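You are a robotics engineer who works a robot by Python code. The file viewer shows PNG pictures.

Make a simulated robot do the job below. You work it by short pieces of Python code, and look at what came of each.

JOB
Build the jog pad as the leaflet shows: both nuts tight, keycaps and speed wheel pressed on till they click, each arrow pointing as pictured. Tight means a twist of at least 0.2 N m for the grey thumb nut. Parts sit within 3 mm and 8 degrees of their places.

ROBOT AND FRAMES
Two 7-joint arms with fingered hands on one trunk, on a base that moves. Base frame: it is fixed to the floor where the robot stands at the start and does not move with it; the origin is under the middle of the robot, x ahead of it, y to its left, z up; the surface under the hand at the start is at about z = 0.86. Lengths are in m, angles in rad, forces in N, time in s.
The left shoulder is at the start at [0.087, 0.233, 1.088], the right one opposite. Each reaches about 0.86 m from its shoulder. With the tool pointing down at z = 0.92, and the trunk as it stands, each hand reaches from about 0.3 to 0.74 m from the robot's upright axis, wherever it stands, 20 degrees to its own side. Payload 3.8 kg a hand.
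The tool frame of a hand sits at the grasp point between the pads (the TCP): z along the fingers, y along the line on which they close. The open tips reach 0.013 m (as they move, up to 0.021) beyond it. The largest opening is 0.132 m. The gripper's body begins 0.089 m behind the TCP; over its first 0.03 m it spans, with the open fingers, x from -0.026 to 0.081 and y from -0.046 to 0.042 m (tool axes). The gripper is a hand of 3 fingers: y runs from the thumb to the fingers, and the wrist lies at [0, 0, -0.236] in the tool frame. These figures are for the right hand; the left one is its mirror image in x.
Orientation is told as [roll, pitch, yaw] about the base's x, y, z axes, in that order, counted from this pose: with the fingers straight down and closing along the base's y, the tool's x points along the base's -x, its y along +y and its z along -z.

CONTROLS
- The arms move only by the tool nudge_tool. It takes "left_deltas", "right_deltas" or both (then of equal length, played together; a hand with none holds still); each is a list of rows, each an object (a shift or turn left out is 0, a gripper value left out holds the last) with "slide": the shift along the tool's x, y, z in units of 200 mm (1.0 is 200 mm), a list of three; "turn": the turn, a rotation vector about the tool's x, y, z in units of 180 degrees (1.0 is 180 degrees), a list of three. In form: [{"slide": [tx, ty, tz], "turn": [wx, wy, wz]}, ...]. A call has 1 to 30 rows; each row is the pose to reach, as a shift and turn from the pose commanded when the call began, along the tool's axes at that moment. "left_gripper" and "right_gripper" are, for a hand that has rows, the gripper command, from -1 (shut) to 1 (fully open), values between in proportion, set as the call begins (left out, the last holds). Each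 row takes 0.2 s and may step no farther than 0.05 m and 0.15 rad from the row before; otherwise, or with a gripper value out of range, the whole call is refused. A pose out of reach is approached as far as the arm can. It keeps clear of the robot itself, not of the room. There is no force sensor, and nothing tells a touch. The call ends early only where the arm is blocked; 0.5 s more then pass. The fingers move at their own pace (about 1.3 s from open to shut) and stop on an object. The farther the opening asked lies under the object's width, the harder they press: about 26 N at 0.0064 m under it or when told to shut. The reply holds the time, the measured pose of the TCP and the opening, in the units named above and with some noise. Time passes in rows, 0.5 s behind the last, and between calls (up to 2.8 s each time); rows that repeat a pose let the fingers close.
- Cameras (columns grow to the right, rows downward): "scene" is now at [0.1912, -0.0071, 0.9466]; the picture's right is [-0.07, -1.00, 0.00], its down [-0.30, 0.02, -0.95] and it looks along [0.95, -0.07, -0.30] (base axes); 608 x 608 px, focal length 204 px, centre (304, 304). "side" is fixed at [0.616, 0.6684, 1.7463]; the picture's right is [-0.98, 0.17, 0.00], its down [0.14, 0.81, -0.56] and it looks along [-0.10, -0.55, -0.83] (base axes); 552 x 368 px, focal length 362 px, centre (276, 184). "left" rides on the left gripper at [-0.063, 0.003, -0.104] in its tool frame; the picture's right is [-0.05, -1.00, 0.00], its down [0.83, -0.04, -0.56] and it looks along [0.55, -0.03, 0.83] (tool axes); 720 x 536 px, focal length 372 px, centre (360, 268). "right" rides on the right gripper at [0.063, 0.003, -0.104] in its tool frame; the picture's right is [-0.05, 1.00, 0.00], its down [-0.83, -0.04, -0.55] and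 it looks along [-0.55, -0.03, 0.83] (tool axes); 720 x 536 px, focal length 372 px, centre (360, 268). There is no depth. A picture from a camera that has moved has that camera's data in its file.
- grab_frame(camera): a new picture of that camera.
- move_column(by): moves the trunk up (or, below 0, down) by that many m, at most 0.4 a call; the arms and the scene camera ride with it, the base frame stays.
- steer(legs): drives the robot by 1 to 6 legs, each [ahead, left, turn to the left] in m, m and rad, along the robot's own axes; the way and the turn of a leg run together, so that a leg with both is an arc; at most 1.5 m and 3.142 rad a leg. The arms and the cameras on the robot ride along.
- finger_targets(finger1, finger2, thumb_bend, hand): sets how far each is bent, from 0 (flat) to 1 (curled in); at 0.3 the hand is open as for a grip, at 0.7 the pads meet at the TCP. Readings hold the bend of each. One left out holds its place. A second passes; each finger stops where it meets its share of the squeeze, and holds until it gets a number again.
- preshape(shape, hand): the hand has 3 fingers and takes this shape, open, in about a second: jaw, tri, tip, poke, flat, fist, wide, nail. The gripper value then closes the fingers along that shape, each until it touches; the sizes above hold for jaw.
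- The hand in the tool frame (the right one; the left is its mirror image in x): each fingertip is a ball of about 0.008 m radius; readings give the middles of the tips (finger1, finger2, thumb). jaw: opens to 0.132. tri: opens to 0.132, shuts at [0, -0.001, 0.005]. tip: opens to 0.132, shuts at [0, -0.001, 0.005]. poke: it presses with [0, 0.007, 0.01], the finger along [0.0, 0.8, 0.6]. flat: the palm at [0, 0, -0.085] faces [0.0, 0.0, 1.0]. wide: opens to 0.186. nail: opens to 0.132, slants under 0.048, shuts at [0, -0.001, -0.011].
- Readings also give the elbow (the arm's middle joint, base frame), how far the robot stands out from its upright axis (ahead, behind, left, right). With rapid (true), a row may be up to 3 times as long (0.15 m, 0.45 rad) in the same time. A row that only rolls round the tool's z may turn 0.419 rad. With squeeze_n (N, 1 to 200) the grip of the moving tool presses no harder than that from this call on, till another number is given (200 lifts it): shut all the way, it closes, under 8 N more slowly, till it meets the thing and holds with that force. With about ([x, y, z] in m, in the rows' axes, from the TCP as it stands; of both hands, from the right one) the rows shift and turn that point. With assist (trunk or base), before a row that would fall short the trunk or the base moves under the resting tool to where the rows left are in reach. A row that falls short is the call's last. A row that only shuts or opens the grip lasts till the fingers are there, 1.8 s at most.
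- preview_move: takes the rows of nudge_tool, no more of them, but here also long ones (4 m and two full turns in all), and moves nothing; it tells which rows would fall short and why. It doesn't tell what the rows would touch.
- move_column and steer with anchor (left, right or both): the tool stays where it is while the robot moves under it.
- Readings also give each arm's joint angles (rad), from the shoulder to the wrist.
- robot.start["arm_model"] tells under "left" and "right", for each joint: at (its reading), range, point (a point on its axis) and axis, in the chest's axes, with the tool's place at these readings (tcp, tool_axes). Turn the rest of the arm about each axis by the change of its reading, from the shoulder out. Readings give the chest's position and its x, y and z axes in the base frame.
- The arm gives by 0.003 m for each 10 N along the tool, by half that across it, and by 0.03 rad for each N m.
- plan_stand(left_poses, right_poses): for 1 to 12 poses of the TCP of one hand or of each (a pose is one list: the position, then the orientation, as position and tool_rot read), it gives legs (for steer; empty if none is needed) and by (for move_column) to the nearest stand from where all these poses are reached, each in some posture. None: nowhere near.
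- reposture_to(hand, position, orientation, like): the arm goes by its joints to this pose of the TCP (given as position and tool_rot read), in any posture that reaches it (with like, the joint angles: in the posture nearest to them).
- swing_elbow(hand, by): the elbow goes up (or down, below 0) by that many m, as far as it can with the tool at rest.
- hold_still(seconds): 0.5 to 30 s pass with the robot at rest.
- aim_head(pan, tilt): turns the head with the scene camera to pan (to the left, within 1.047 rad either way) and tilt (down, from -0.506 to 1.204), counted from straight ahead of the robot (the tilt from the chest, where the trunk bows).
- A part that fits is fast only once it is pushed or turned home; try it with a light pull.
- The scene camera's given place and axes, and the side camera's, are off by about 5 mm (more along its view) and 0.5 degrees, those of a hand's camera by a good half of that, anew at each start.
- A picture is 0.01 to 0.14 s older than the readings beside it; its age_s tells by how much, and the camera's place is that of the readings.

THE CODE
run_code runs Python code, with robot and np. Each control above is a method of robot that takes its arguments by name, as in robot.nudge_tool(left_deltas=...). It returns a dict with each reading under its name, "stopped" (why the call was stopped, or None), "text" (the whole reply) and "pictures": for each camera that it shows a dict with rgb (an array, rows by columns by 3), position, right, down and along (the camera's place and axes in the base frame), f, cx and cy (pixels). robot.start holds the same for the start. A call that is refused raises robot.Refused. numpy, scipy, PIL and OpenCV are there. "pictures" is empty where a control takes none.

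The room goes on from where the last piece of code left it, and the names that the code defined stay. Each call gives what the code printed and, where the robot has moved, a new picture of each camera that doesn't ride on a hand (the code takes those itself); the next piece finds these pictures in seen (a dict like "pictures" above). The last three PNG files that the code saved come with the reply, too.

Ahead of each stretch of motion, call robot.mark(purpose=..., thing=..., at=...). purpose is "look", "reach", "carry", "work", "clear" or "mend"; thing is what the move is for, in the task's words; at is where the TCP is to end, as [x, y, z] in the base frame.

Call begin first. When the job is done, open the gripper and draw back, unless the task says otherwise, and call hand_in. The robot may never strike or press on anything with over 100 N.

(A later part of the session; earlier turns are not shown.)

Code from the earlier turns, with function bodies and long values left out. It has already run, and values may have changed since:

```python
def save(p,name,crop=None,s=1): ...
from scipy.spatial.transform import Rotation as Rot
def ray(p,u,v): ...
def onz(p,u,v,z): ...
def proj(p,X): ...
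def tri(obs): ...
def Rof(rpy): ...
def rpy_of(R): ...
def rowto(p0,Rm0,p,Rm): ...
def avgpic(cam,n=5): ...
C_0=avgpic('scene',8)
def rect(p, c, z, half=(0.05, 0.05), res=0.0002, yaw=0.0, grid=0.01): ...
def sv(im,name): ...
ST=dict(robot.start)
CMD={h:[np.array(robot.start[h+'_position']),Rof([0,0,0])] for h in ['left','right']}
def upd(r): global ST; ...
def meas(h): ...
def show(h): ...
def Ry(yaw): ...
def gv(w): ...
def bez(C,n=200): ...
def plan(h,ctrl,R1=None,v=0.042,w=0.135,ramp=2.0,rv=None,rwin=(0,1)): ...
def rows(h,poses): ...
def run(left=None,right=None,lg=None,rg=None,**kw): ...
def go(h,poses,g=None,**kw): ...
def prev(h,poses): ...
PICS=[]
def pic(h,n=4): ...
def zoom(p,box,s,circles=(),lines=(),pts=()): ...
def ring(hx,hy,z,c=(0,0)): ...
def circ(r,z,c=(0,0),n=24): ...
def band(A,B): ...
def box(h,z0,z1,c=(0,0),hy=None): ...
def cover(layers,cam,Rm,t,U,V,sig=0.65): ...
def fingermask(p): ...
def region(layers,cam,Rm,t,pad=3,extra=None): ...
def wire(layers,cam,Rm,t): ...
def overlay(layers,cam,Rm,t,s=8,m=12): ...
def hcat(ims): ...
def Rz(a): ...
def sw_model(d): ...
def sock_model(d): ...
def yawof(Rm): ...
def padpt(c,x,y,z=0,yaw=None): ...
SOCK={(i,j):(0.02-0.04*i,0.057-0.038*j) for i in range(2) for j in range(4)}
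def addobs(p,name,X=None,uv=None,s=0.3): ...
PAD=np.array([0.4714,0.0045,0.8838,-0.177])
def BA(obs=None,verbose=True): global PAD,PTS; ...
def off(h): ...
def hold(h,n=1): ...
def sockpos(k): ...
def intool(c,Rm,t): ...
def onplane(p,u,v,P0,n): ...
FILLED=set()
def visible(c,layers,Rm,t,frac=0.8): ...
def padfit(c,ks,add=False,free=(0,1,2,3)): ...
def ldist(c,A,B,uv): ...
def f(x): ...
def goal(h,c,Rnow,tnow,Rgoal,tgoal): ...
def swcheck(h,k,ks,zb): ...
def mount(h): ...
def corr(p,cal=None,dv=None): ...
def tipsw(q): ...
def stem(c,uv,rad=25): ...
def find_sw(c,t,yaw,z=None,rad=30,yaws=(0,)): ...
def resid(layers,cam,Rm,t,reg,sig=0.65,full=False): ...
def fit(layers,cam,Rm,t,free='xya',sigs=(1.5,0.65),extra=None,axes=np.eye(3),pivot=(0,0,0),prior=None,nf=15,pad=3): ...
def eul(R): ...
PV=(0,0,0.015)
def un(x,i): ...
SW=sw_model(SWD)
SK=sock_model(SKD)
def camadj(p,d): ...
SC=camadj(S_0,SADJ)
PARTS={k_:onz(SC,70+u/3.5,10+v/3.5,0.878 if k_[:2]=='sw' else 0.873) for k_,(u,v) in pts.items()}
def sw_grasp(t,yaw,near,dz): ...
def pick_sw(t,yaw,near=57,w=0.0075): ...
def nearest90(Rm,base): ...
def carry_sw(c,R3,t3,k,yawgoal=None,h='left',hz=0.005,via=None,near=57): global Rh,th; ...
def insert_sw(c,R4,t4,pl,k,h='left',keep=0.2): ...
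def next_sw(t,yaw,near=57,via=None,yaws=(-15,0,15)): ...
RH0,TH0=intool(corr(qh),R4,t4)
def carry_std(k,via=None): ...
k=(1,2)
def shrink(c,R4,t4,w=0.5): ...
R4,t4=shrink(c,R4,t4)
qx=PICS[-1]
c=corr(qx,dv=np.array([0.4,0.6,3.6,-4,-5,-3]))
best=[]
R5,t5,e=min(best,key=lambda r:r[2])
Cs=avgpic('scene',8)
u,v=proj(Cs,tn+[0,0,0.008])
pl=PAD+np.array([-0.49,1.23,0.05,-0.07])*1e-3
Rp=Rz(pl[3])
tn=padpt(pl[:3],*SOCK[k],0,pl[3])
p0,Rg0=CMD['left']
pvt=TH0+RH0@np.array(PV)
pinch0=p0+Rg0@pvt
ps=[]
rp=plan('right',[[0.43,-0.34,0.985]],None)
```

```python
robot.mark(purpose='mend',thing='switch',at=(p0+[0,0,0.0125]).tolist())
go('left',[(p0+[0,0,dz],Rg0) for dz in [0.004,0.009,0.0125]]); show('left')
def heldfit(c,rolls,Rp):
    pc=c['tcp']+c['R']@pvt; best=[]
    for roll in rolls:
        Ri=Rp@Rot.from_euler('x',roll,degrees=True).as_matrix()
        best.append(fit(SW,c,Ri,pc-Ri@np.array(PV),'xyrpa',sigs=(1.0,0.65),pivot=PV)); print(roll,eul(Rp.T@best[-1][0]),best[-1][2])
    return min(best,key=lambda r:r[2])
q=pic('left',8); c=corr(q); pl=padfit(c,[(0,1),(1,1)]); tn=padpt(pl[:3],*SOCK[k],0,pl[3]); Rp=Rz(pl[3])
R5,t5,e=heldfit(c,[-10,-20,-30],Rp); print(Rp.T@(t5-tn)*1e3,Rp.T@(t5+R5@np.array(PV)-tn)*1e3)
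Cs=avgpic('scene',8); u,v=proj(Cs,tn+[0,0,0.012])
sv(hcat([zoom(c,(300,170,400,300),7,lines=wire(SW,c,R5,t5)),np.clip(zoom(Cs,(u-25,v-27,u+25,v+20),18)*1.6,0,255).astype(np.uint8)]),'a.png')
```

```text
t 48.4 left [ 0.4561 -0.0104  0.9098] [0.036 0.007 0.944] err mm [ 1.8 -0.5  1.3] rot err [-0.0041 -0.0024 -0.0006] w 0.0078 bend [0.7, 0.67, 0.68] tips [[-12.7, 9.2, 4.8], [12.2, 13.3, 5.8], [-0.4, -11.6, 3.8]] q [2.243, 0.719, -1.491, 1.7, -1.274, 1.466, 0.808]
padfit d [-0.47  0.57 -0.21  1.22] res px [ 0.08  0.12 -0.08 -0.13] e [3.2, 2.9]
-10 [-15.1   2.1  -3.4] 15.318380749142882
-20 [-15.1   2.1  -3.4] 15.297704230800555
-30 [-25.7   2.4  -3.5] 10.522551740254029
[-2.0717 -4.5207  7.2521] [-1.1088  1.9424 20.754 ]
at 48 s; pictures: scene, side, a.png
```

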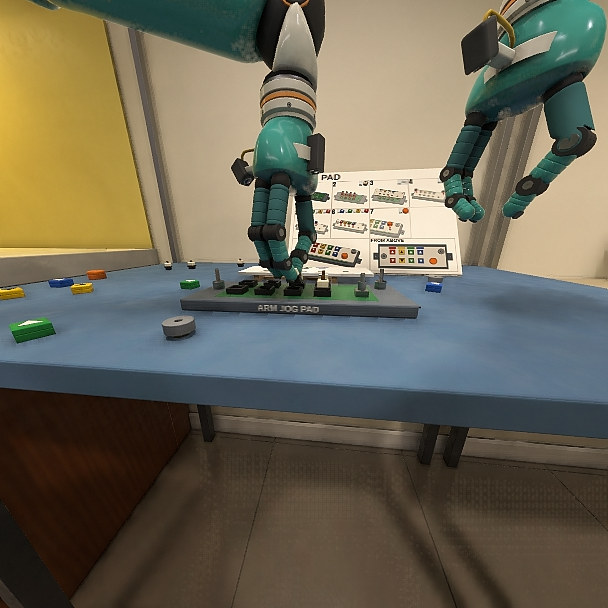

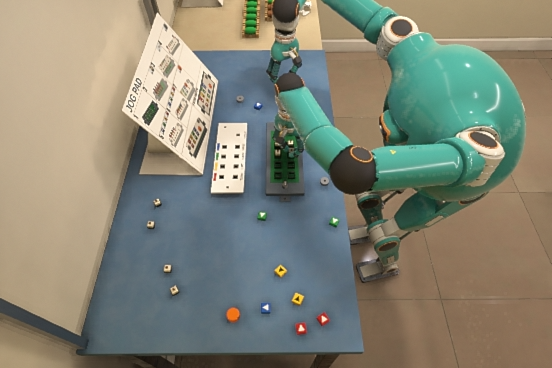

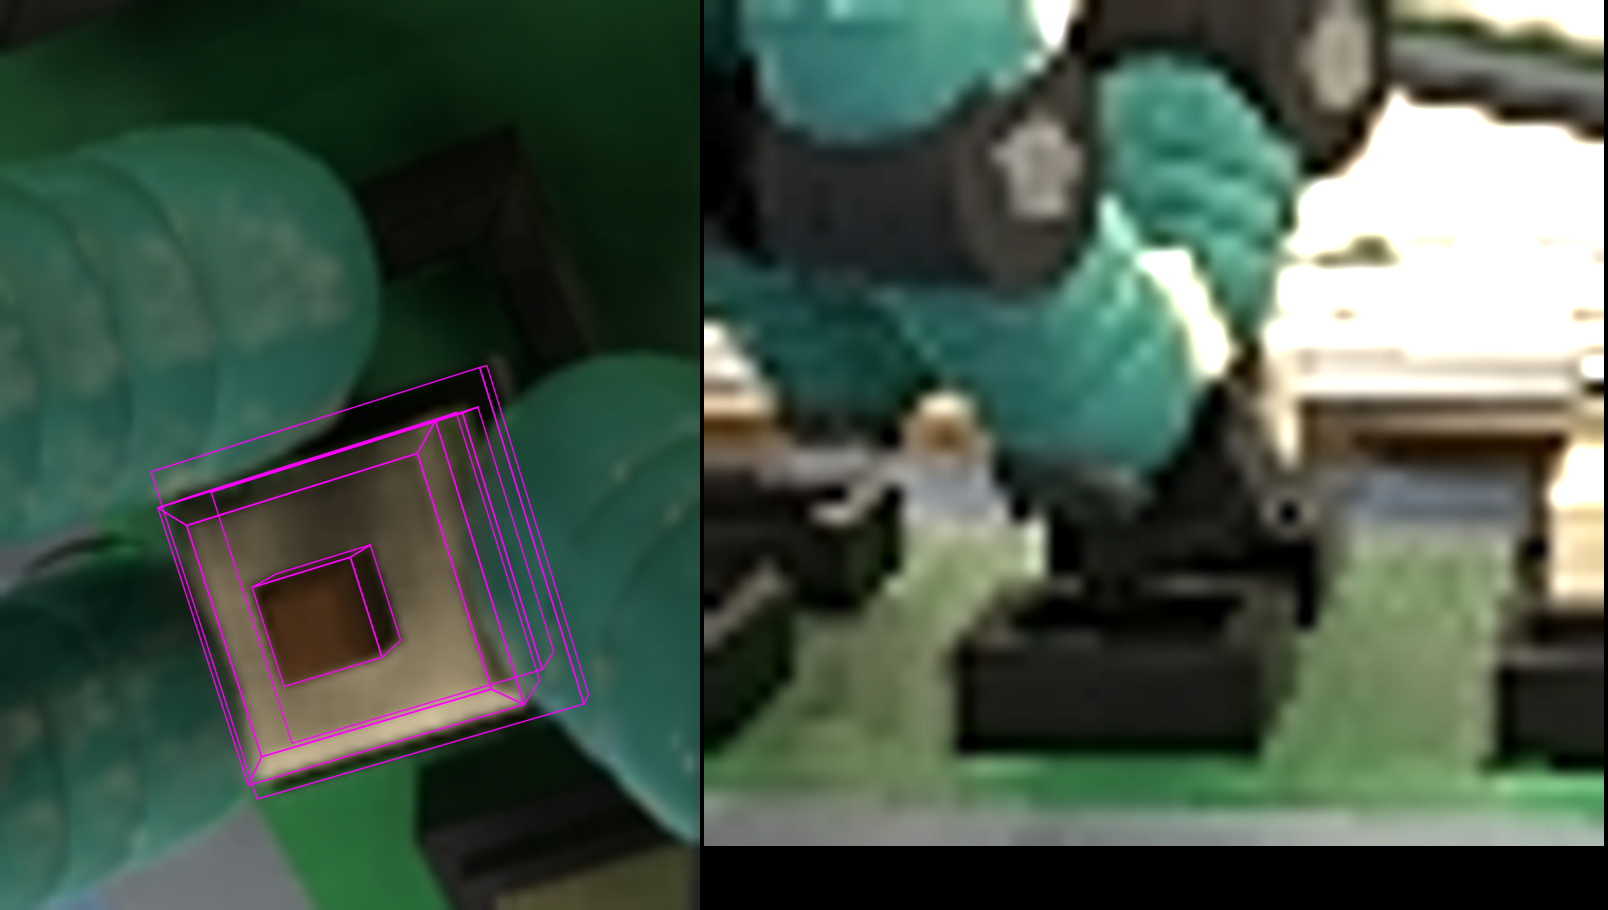

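```python
pg,Rg=goal('left',c,R5,t5,Rp,tn+[0,0,0.003]); Rh,th=intool(c,R5,t5)
robot.mark(purpose='mend',thing='switch',at=pg.tolist())
lp=plan('left',[pg+[0,0,0.003],pg],Rg,w=0.09)
run(left=lp,right=plan('right',[[0.43,-0.33,0.985]],None,v=0.03)); show('left')
q=pic('left',8); c=corr(q); ks=[kk for kk in SOCK if kk not in FILLED and kk!=k and visible(c,SK,Rz(PAD[3]),sockpos(kk),0.9)]; print(ks)
pl=padfit(c,ks); tn=padpt(pl[:3],*SOCK[k],0,pl[3]); Rp=Rz(pl[3])
R5,t5,e=fit(SW,c,c['R']@Rh,c['tcp']+c['R']@th,'xyrpa',sigs=(0.65,),pivot=PV); print(Rp.T@(t5-tn)*1e3,eul(Rp.T@R5),e)
Cs=avgpic('scene',8); u,v=proj(Cs,tn+[0,0,0.008])
sv(hcat([zoom(c,(300,190,400,310),7,lines=wire(SW,c,R5,t5)+wire(SK[1:],c,Rp,tn)),np.clip(zoom(Cs,(u-25,v-27,u+25,v+20),18)*1.6,0,255).astype(np.uint8)]),'a.png')
```

```text
t 50.3 left [ 0.4563 -0.0141  0.9074] [ 0.186 -0.426  0.965] err mm [ 1.9 -0.6  0.4] rot err [ 0.0027 -0.001  -0.0004] w 0.0075 bend [0.68, 0.67, 0.68] tips [[-11.7, 11.8, 5.2], [12.7, 12.7, 4.7], [0.4, -13.8, 4.2]] q [2.41, 0.408, -1.67, 1.487, -1.279, 1.731, 0.929]
[(0, 1), (1, 0), (1, 1)]
padfit d [-1.17  0.62 -0.59  1.33] res px [ 0.13  0.13  0.02 -0.01 -0.15 -0.13] e [2.8, 3.4, 2.8]
[ 1.921  -0.2115  3.3832] [-1.1 -1.3  0.5] 10.312235664222497
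at 50 s; pictures: scene, side, a.png
```

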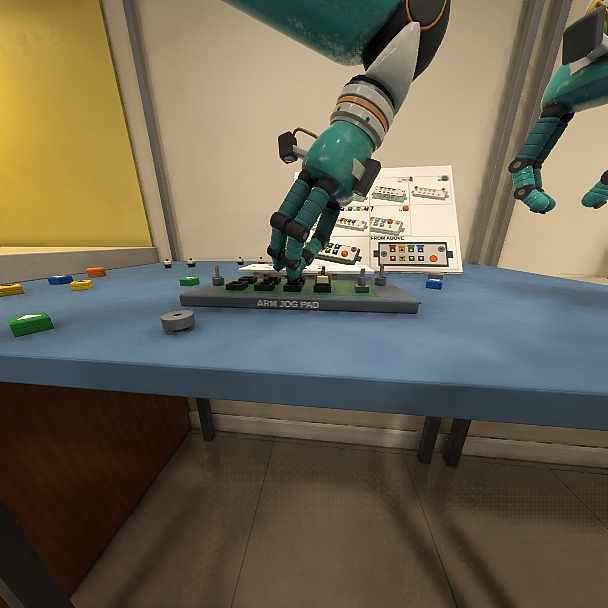

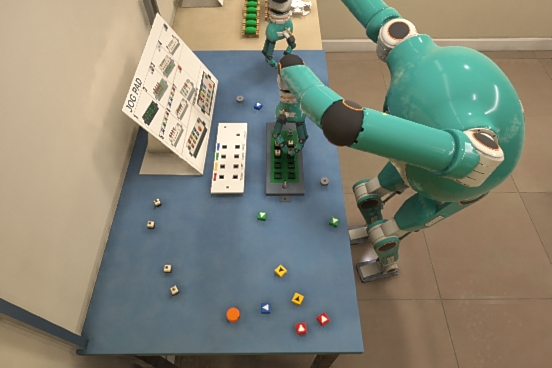

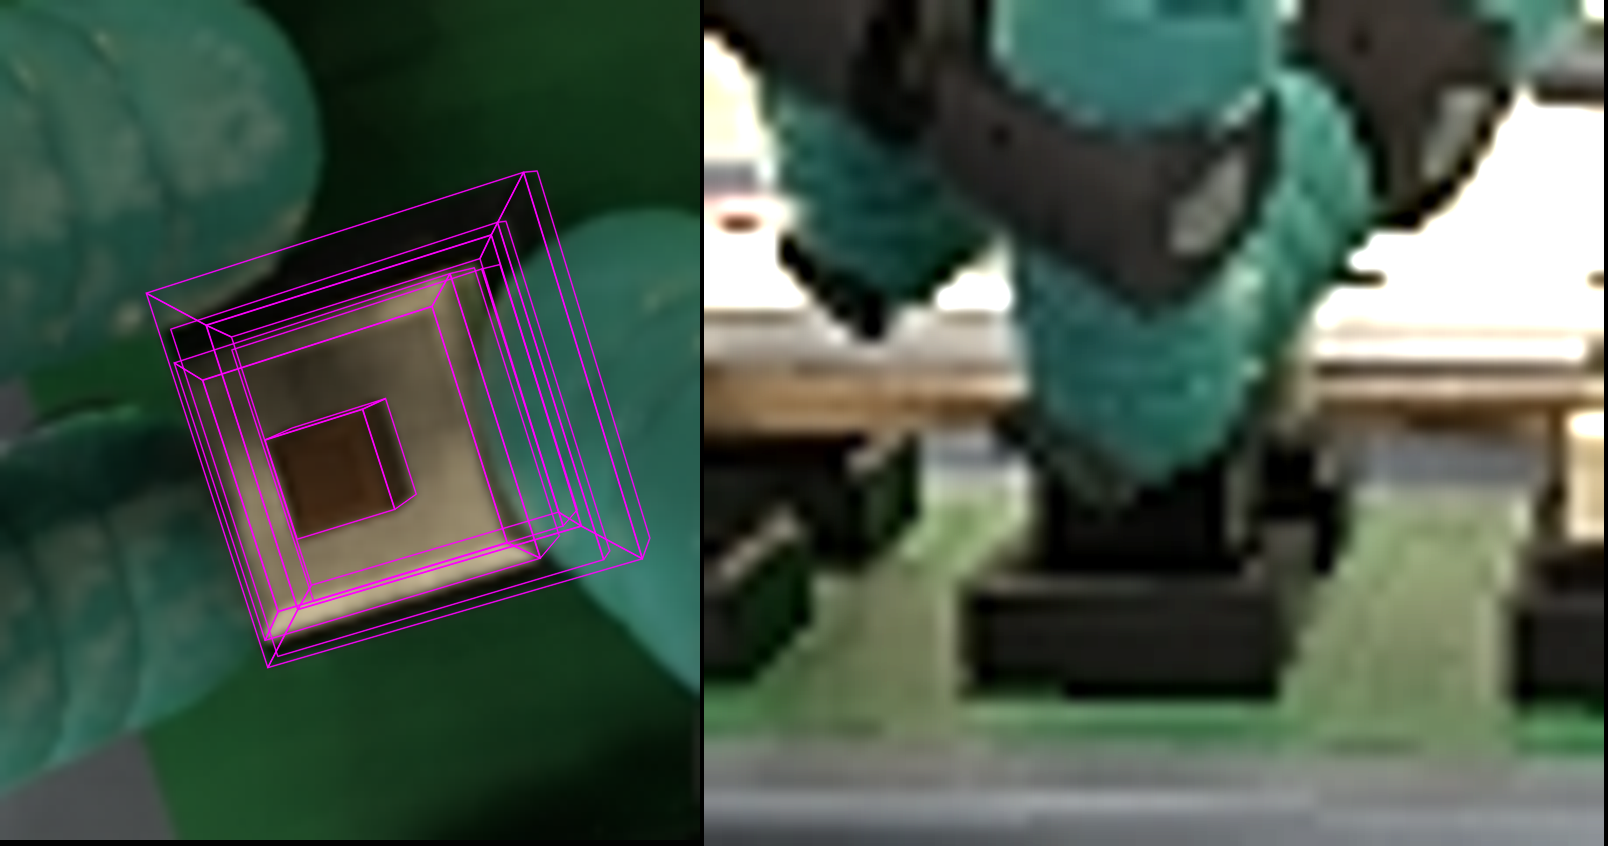

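```python
def sw_look(Rh,th,k,ks,h='left',free='xyrpa'):
    q=pic(h,8); c=corr(q)
    pl=padfit(c,ks); tn=padpt(pl[:3],*SOCK[k],0,pl[3]); Rp=Rz(pl[3])
    R5,t5,e=fit(SW,c,c['R']@Rh,c['tcp']+c['R']@th,free,sigs=(0.8,0.65),pivot=PV); print('foot',(Rp.T@(t5-tn)*1e3).round(2),'housing',(Rp.T@(t5+R5@[0,0,.018]-tn)*1e3).round(2),eul(Rp.T@R5),round(e,1))
    Cs=avgpic('scene',8); u,v=proj(Cs,tn+[0,0,0.008]); uu,vv=proj(c,t5+[0,0,0.012])
    sv(hcat([zoom(c,(uu-50,vv-60,uu+50,vv+55),7,lines=wire(SW,c,R5,t5)),np.clip(zoom(Cs,(u-22,v-25,u+22,v+20),18)*1.6,0,255).astype(np.uint8)]),'a.png')
    return c,pl,R5,t5
pg,Rg=goal('left',c,R5,t5,Rot.from_rotvec(0.5*Rot.from_matrix(R5@Rp.T).as_rotvec()).as_matrix()@Rp,tn+[0,0,0.0012]); Rh,th=intool(c,R5,t5)
go('left',[(pg,Rg)]); show('left')
c,pl,R5,t5=sw_look(Rh,th,k,ks)
```

```text
t 50.8 left [ 0.4537 -0.0144  0.9058] [ 0.2   -0.431  0.959] err mm [ 1.  -1.2  1. ] rot err [ 0.0028 -0.0034  0.0034] w 0.0075 bend [0.68, 0.67, 0.68] tips [[-11.7, 11.8, 5.2], [12.7, 12.7, 4.7], [0.4, -13.8, 4.2]] q [2.409, 0.403, -1.672, 1.485, -1.276, 1.737, 0.929]
padfit d [-0.77  0.49 -0.99 -0.58] res px [ 0.23 -0.07 -0.03  0.15 -0.21 -0.07] e [2.7, 3.4, 2.8]
foot [0.11 0.22 1.61] housing [-0.47  0.19 19.6 ] [ 0.1 -1.8  0.4] 10.0
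at 51 s; pictures: scene, side, a.png
```

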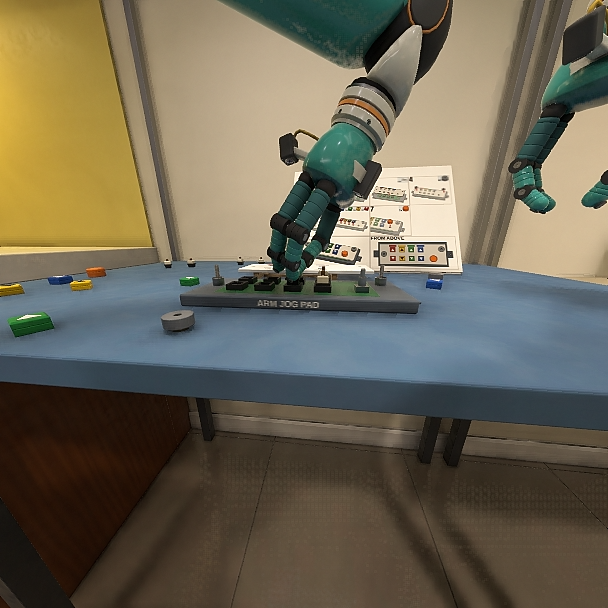

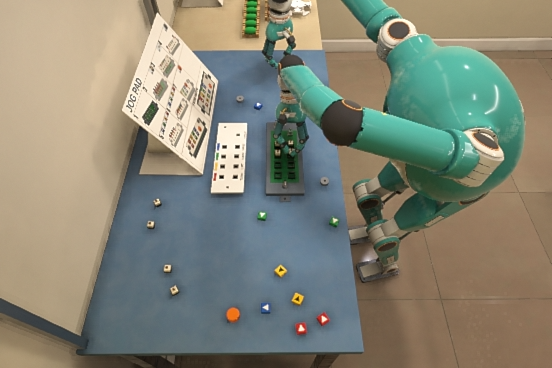

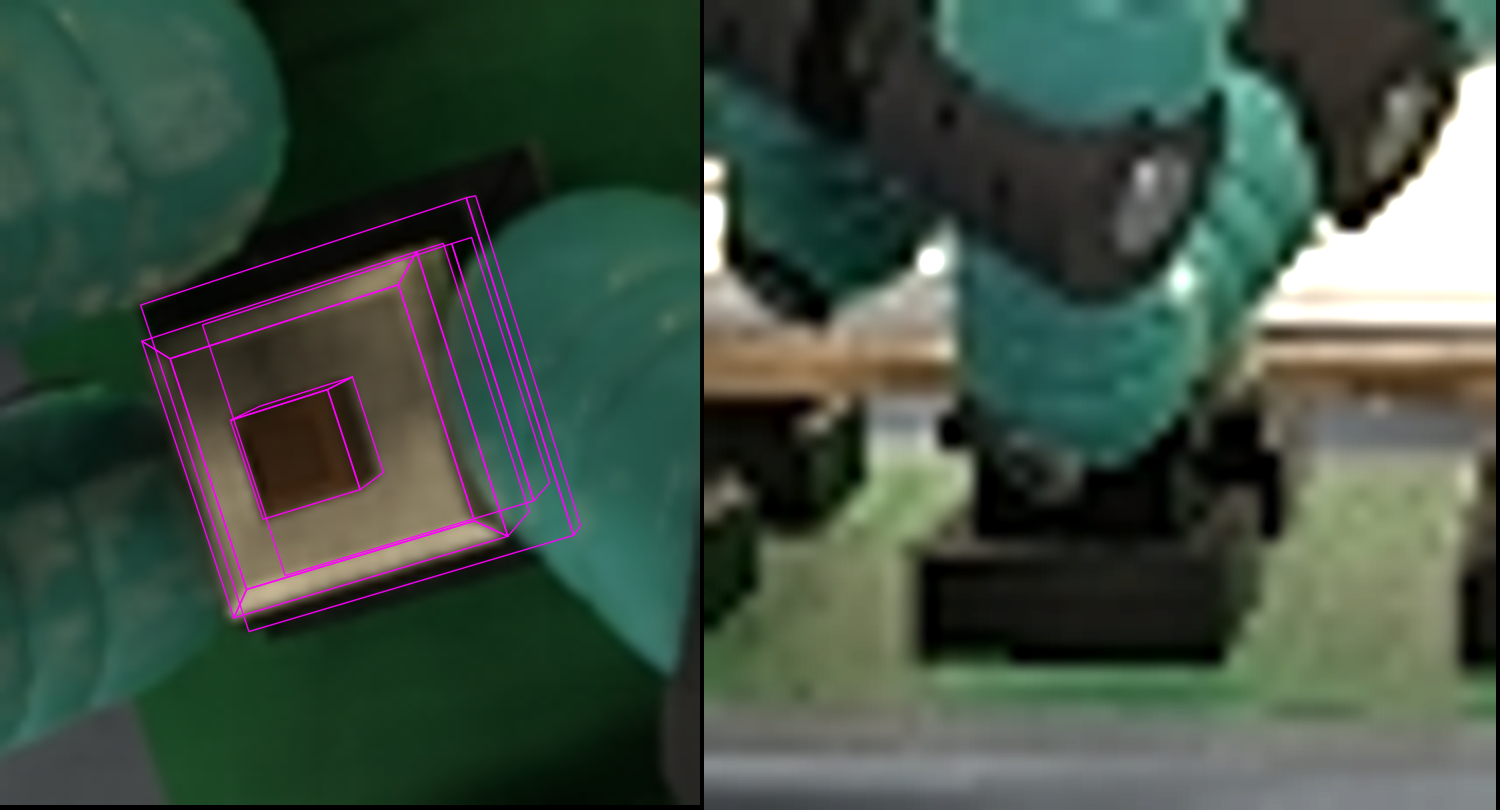

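```python
p0,Rg=CMD['left']; Rh,th=intool(c,R5,t5); dl=Rz(pl[3])@np.array([0.0001,-0.0002,0])
go('left',[(p0+dl-[0,0,dz],Rg) for dz in [0.001,0.0025,0.004,0.0055]]); show('left')
c,pl,R5,t5=sw_look(Rh,th,k,ks)
```

```text
t 52.0 left [ 0.4556 -0.0136  0.8995] [ 0.198 -0.43   0.959] err mm [ 2.8 -0.2  0.2] rot err [ 0.0009 -0.0043  0.0025] w 0.0075 bend [0.68, 0.67, 0.68] tips [[-11.7, 11.8, 5.2], [12.7, 12.7, 4.7], [-0.2, -12.9, 5.2]] q [2.4, 0.398, -1.677, 1.485, -1.283, 1.728, 0.93]
padfit d [-1.03  0.47 -0.76 -1.03] res px [ 0.24 -0.06 -0.09  0.2  -0.16 -0.14] e [2.7, 3.3, 2.8]
foot [-0.11  0.53 -4.12] housing [-0.13 -0.01 13.87] [ 1.7 -0.1 -0.8] 10.3
at 52 s; pictures: scene, side, a.png
```

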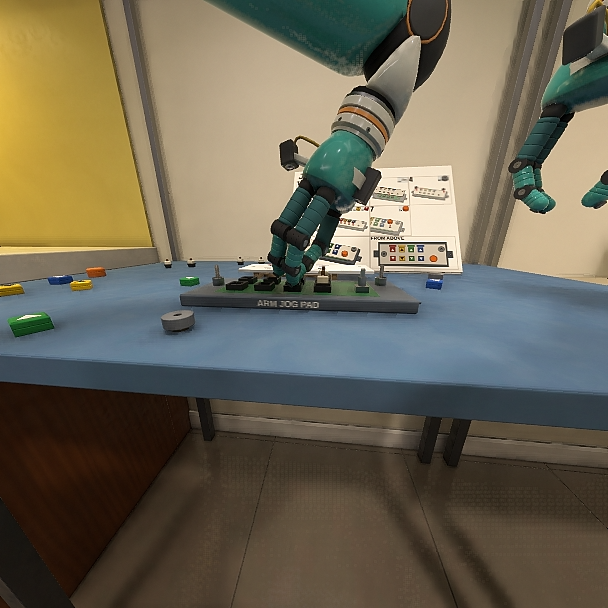

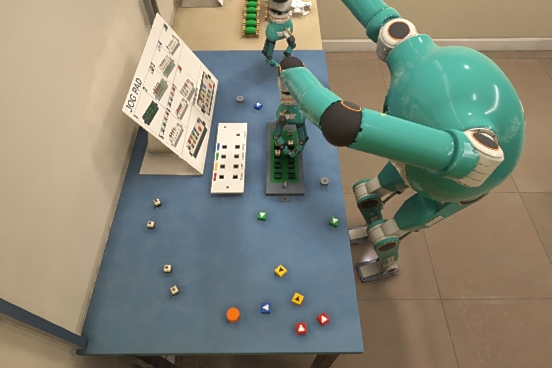

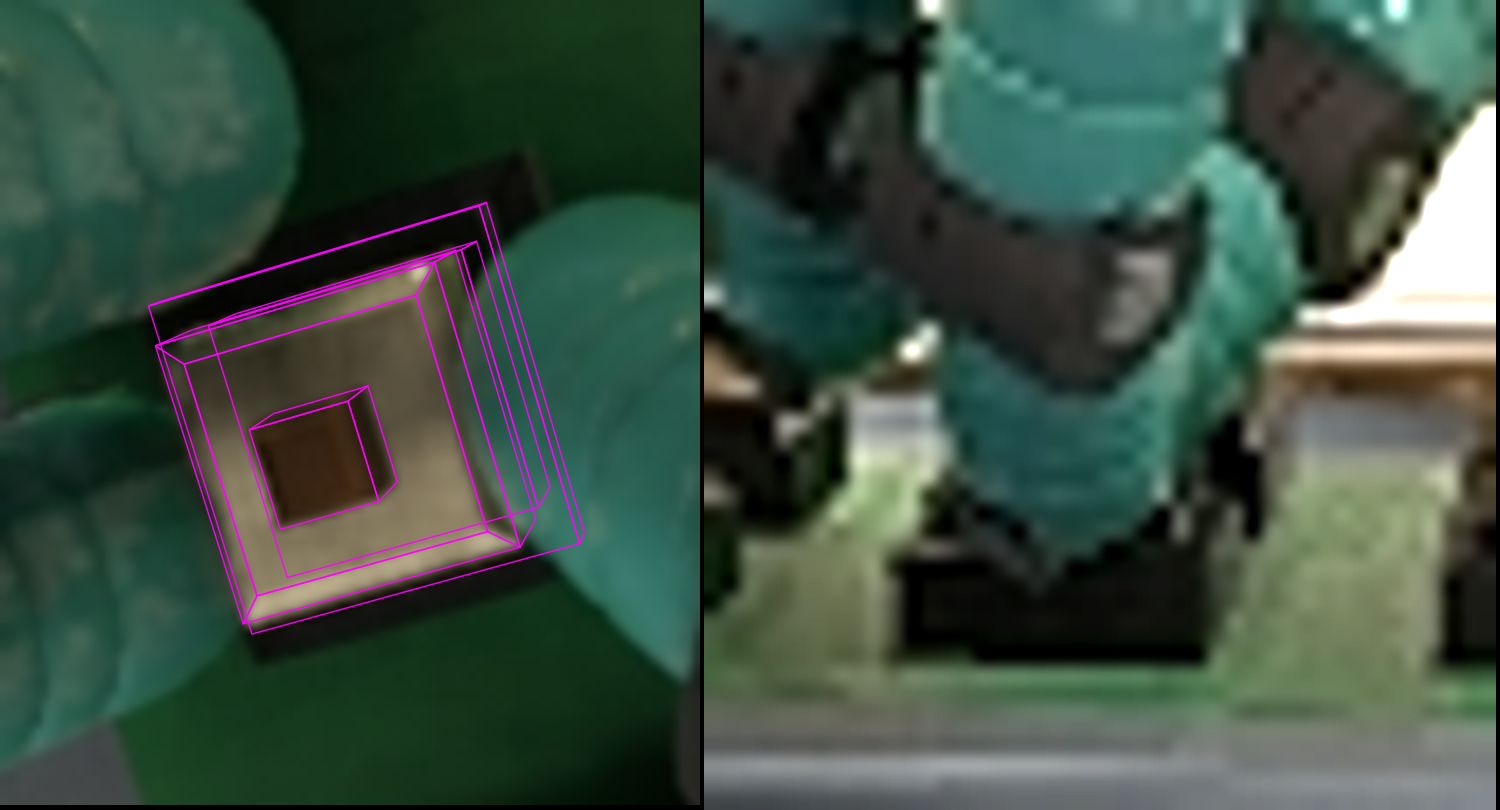

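```python
FILLED.add(k)
for nm,a,b in [('leaf BL',(70+464/3.5,10+574/3.5),(286.3,268)),('leaf TL',(70+182/3.5,10+350/3.5),(295,173))]:
    print(nm,tri([(SC,*a),(C_0,*b)]))
print('foot',onz(SC,70+243/3.5,10+573/3.5,0.865))
p0,Rg=CMD['left']
robot.mark(purpose='clear',thing='switch',at=(p0+[0,0,0.04]).tolist())
go('left',[(p0-[0,0,0.002],Rg)])
p0,Rg=CMD['left']
lp=hold('left',2)+plan('left',[p0+[0,-0.01,0.10],[0.48,0.15,1.0],[0.50,0.38,0.98]],Ry(np.radians(90)),rwin=(0.12,0.9))
print(prev('left',lp))
go('left',lp,gv(0.024)); show('left')
Cs=avgpic('scene',8); sv(zoom(Cs,(210,255,400,310),8),'a.png')
```

```text
leaf BL (array([ 0.7255, -0.    ,  0.8743]), [array([-0.0563, -0.1926]), array([-0.2066,  0.1816])])
leaf TL (array([ 0.8732, -0.032 ,  1.1305]), [array([0.0027, 0.507 ]), array([ 0.2591, -0.3133])])
foot [ 0.9154 -0.0432  0.865 ]
every row is in reach
left fingertips at the last pose, as now bent (base frame): [[0.489, 0.392, 0.975], [0.488, 0.368, 0.975], [0.514, 0.38, 0.976]]
t 56.8 left [0.5007 0.3806 0.9795] [0.002 0.005 1.573] err mm [ 0.7  0.6 -0.5] rot err [-0.005   0.002   0.0022] w 0.0227 bend [0.63, 0.63, 0.63] tips [[-12.2, 20.0, 5.0], [11.7, 19.5, 5.6], [0.7, -21.7, 4.9]] q [2.311, 1.625, -1.663, 1.681, -1.237, 1.62, 0.522]
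at 57 s; pictures: scene, side, a.png
```

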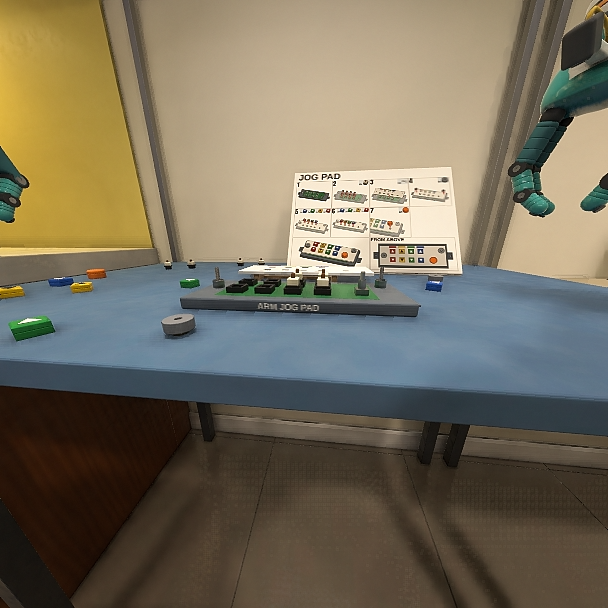

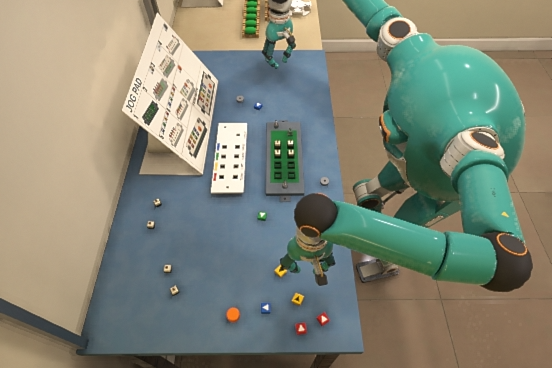

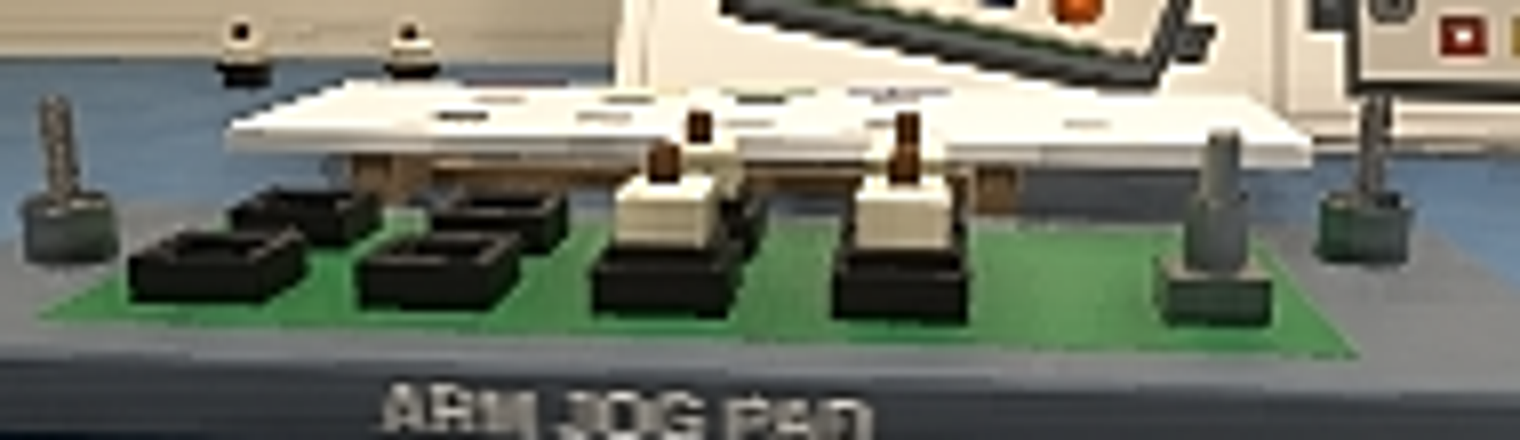

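```python
def steer(legs):
    b0=np.array(ST['robot x, y, heading']); r=upd(robot.steer(legs=legs)); b1=np.array(ST['robot x, y, heading'])
    D=Rz(b1[2]-b0[2])
    for h in CMD:
        CMD[h]=[D@(CMD[h][0]-np.r_[b0[:2],0])+np.r_[b1[:2],0],D@CMD[h][1]]; show(h)
    print(b0,b1,ST['chest position'],[l for l in r['text'].split('\n') if ':' not in l]); return r
robot.mark(purpose='reach',thing='switch',at=[0.875,0.147,0.883])
r=steer([[0.0575,0.148,-0.65]])
```

```text
t 59.2 left [0.7274 0.1223 0.9803] [0.003 0.003 0.929] err mm [ 0.5 -4.   0.3] rot err [-0.0006  0.0042 -0.0018] w 0.0227 bend [0.63, 0.63, 0.63] tips [[-12.2, 20.0, 5.0], [11.7, 19.5, 5.6], [0.7, -21.7, 4.9]] q [2.311, 1.625, -1.665, 1.681, -1.237, 1.62, 0.524]
t 59.2 right [ 0.2451 -0.4011  0.9845] [-0.005 -0.003 -1.848] err mm [-1.6  0.3 -0.5] rot err [-0.0015  0.0056 -0.008 ] w 0.0214 bend [0.64, 0.63, 0.63] tips [[12.4, 18.7, 5.4], [-12.1, 18.5, 5.7], [0.1, -20.0, 3.6]] q [1.836, 1.693, -0.998, 2.011, 1.909, -1.749, 0.454]
[ 0.001   0.0027 -0.003 ] [ 0.1013  0.1217 -0.643 ] [0.132, 0.0966, 1.0744] []
at 59 s; pictures: scene, side
```

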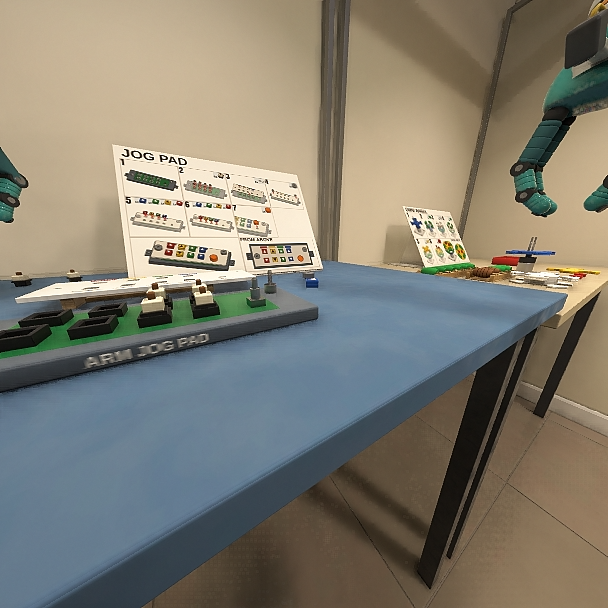

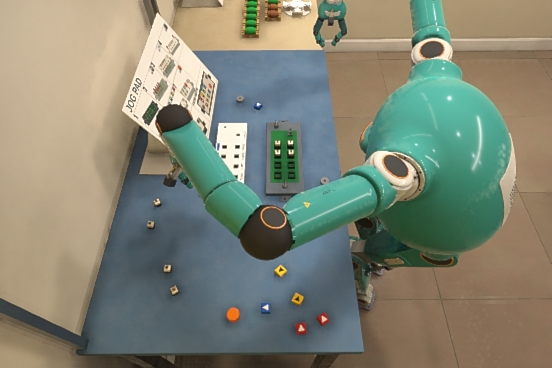

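```python
b=np.r_[ST['robot x, y, heading'][:2],0]
for h in CMD: CMD[h]=[Rz(-0.005)@(CMD[h][0]-b)+b,Rz(-0.005)@CMD[h][1]]
Cs=avgpic('scene',10); sv(zoom(Cs,(105,140,330,290),7),'c.png')
T,Rl=sw_grasp(PARTS['sw2'],-5,57,0.047)
lp=plan('left',[T+[0,0,0.06],T],Rl); print(prev('left',lp))
go('left',lp,gv(0.027)); show('left')
q=pic('left',6); c=corr(q)
Rm,t,e=find_sw(c,PARTS['sw2'],-5,yaws=(-15,0,15),rad=45); print(t,yawof(Rm),e)
sv(zoom(c,(240,150,500,320),4,[],wire(SW,c,Rm,t)),'b.png'); save(q,'a.png'); qsw2=q
```

```text
every row is in reach
left fingertips at the last pose, as now bent (base frame): [[0.865, 0.174, 0.905], [0.854, 0.152, 0.904], [0.897, 0.143, 0.905]]
t 61.0 left [0.8761 0.1539 0.9102] [0.004 0.005 1.08 ] err mm [-0.9  0.7  0.1] rot err [-0.0025  0.0059 -0.0021] w 0.025 bend [0.62, 0.62, 0.63] tips [[-11.5, 22.2, 5.0], [12.5, 21.4, 5.4], [0.7, -21.7, 4.9]] q [2.054, 1.36, -1.674, 0.935, -1.237, 1.525, 0.147]
[0.874  0.1481 0.8631] -12.628580852158226 10.250333708914907
at 61 s; pictures: scene, side, c.png, b.png, a.png
```

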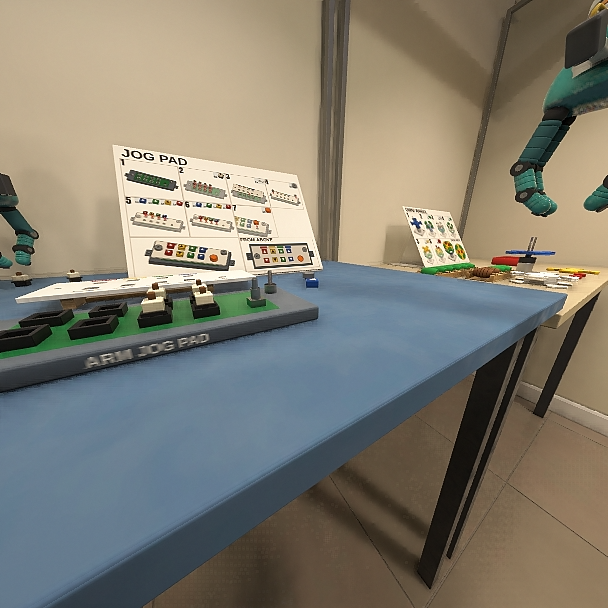

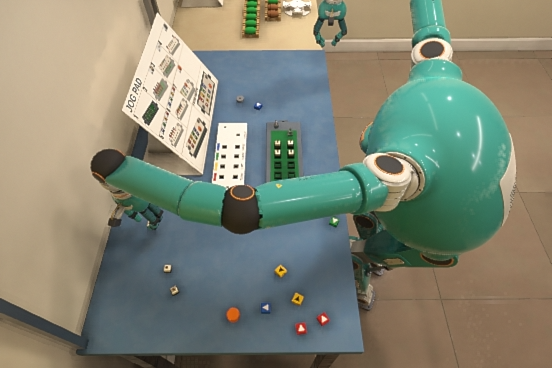

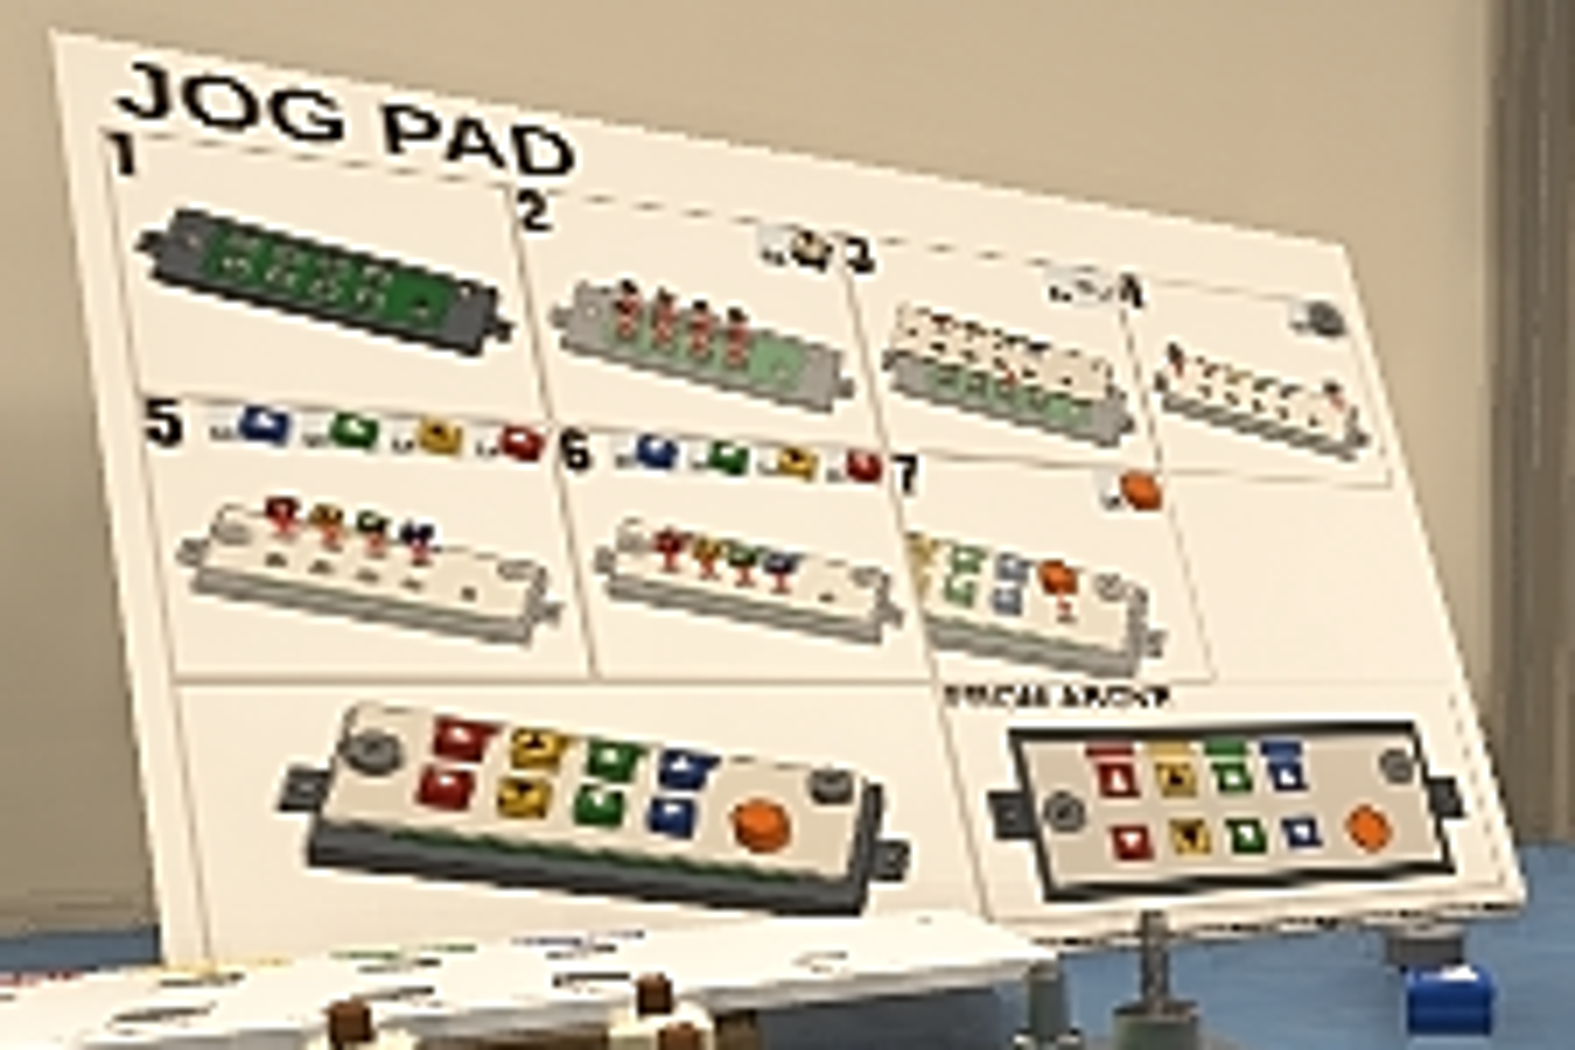

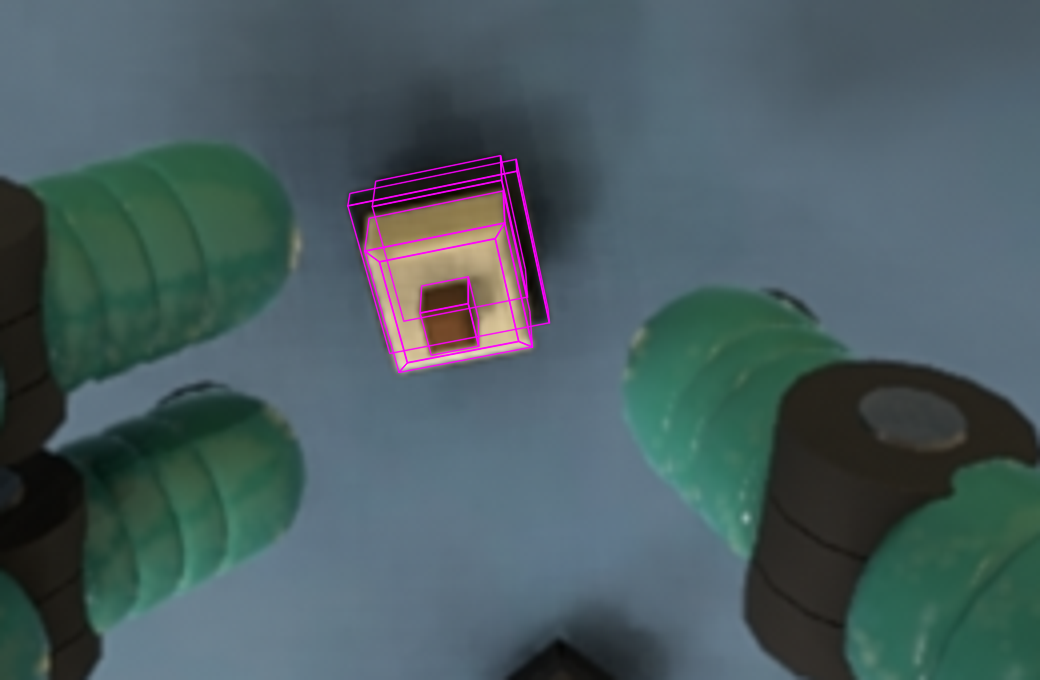

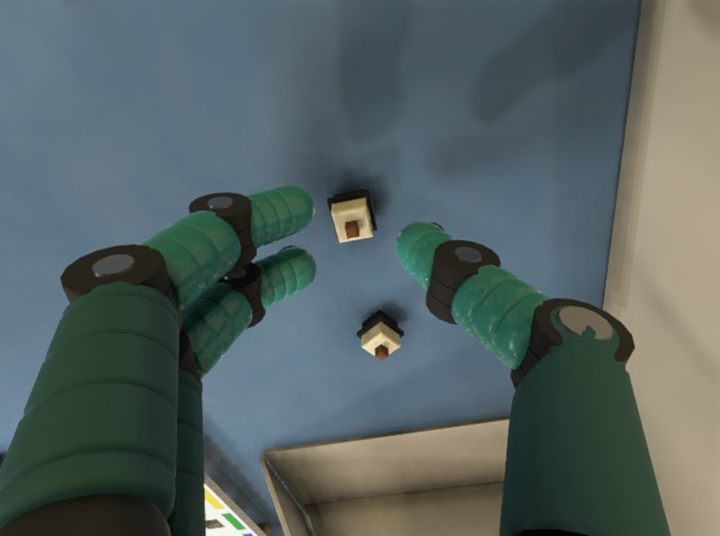

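```python
Rm1,tsw1,e=find_sw(corr(qsw2),PARTS['sw1'],25,yaws=(-15,0,15),rad=30); ysw1=yawof(Rm1); print('sw1',tsw1,ysw1,e)
c,R3,t3=pick_sw(t,yawof(Rm))
assert abs(ST['left_gripper_width']-0.0085)<0.003
k=(0,1)
c,R4,t4,ks=carry_std(k,via=[np.array([0.68,0.14,0.95])])
pl=padfit(c,ks)
print('offset pad frame',Rz(pl[3]).T@(t4-padpt(pl[:3],*SOCK[k],0,pl[3]))*1e3,eul(Rz(pl[3]).T@R4))
```

```text
sw1 [0.8578 0.0802 0.8631] 21.947678863494968 10.279600576446066
t 63.4 left [0.8765 0.1534 0.8814] [0.004 0.006 0.953] err mm [ 0.  -0.2 -0.9] rot err [-0.0026  0.0067  0.004 ] w 0.0084 bend [0.71, 0.67, 0.68] tips [[-11.8, 8.1, 3.3], [12.0, 13.5, 5.2], [0.2, -9.9, 3.1]] q [1.997, 1.358, -1.663, 0.955, -1.237, 1.471, 0.026]
[0.8734 0.1481 0.8632] [-0. -6. -8.] 12.025134549472464 in tool [ 0.0063 -0.0007  0.0191]
t 66.9 left [0.5015 0.0198 0.9083] [ 0.025 -0.016  0.96 ] err mm [1.1 0.7 0.2] rot err [-0.0031  0.0005  0.0041] w 0.0068 bend [0.68, 0.67, 0.69] tips [[-11.9, 11.4, 5.5], [11.5, 12.4, 4.8], [-0.1, -12.2, 4.5]] q [2.321, 1.307, -1.639, 2.271, -1.257, 1.367, 1.422]
held [-0.2627 -0.8852  5.0146] [ 2.5 -0.6 -9.8] 11.819505984324735
[(0, 0), (1, 0)]
padfit d [ 0.59  0.05 -0.31 -1.32] res px [-0.04 -0.16  0.04  0.18] e [3.1, 4.8]
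offset pad frame [-0.7076 -1.0462  5.3256] [ 2.5 -0.6  0.2]
at 67 s; pictures: scene, side, b.png, a.png
```

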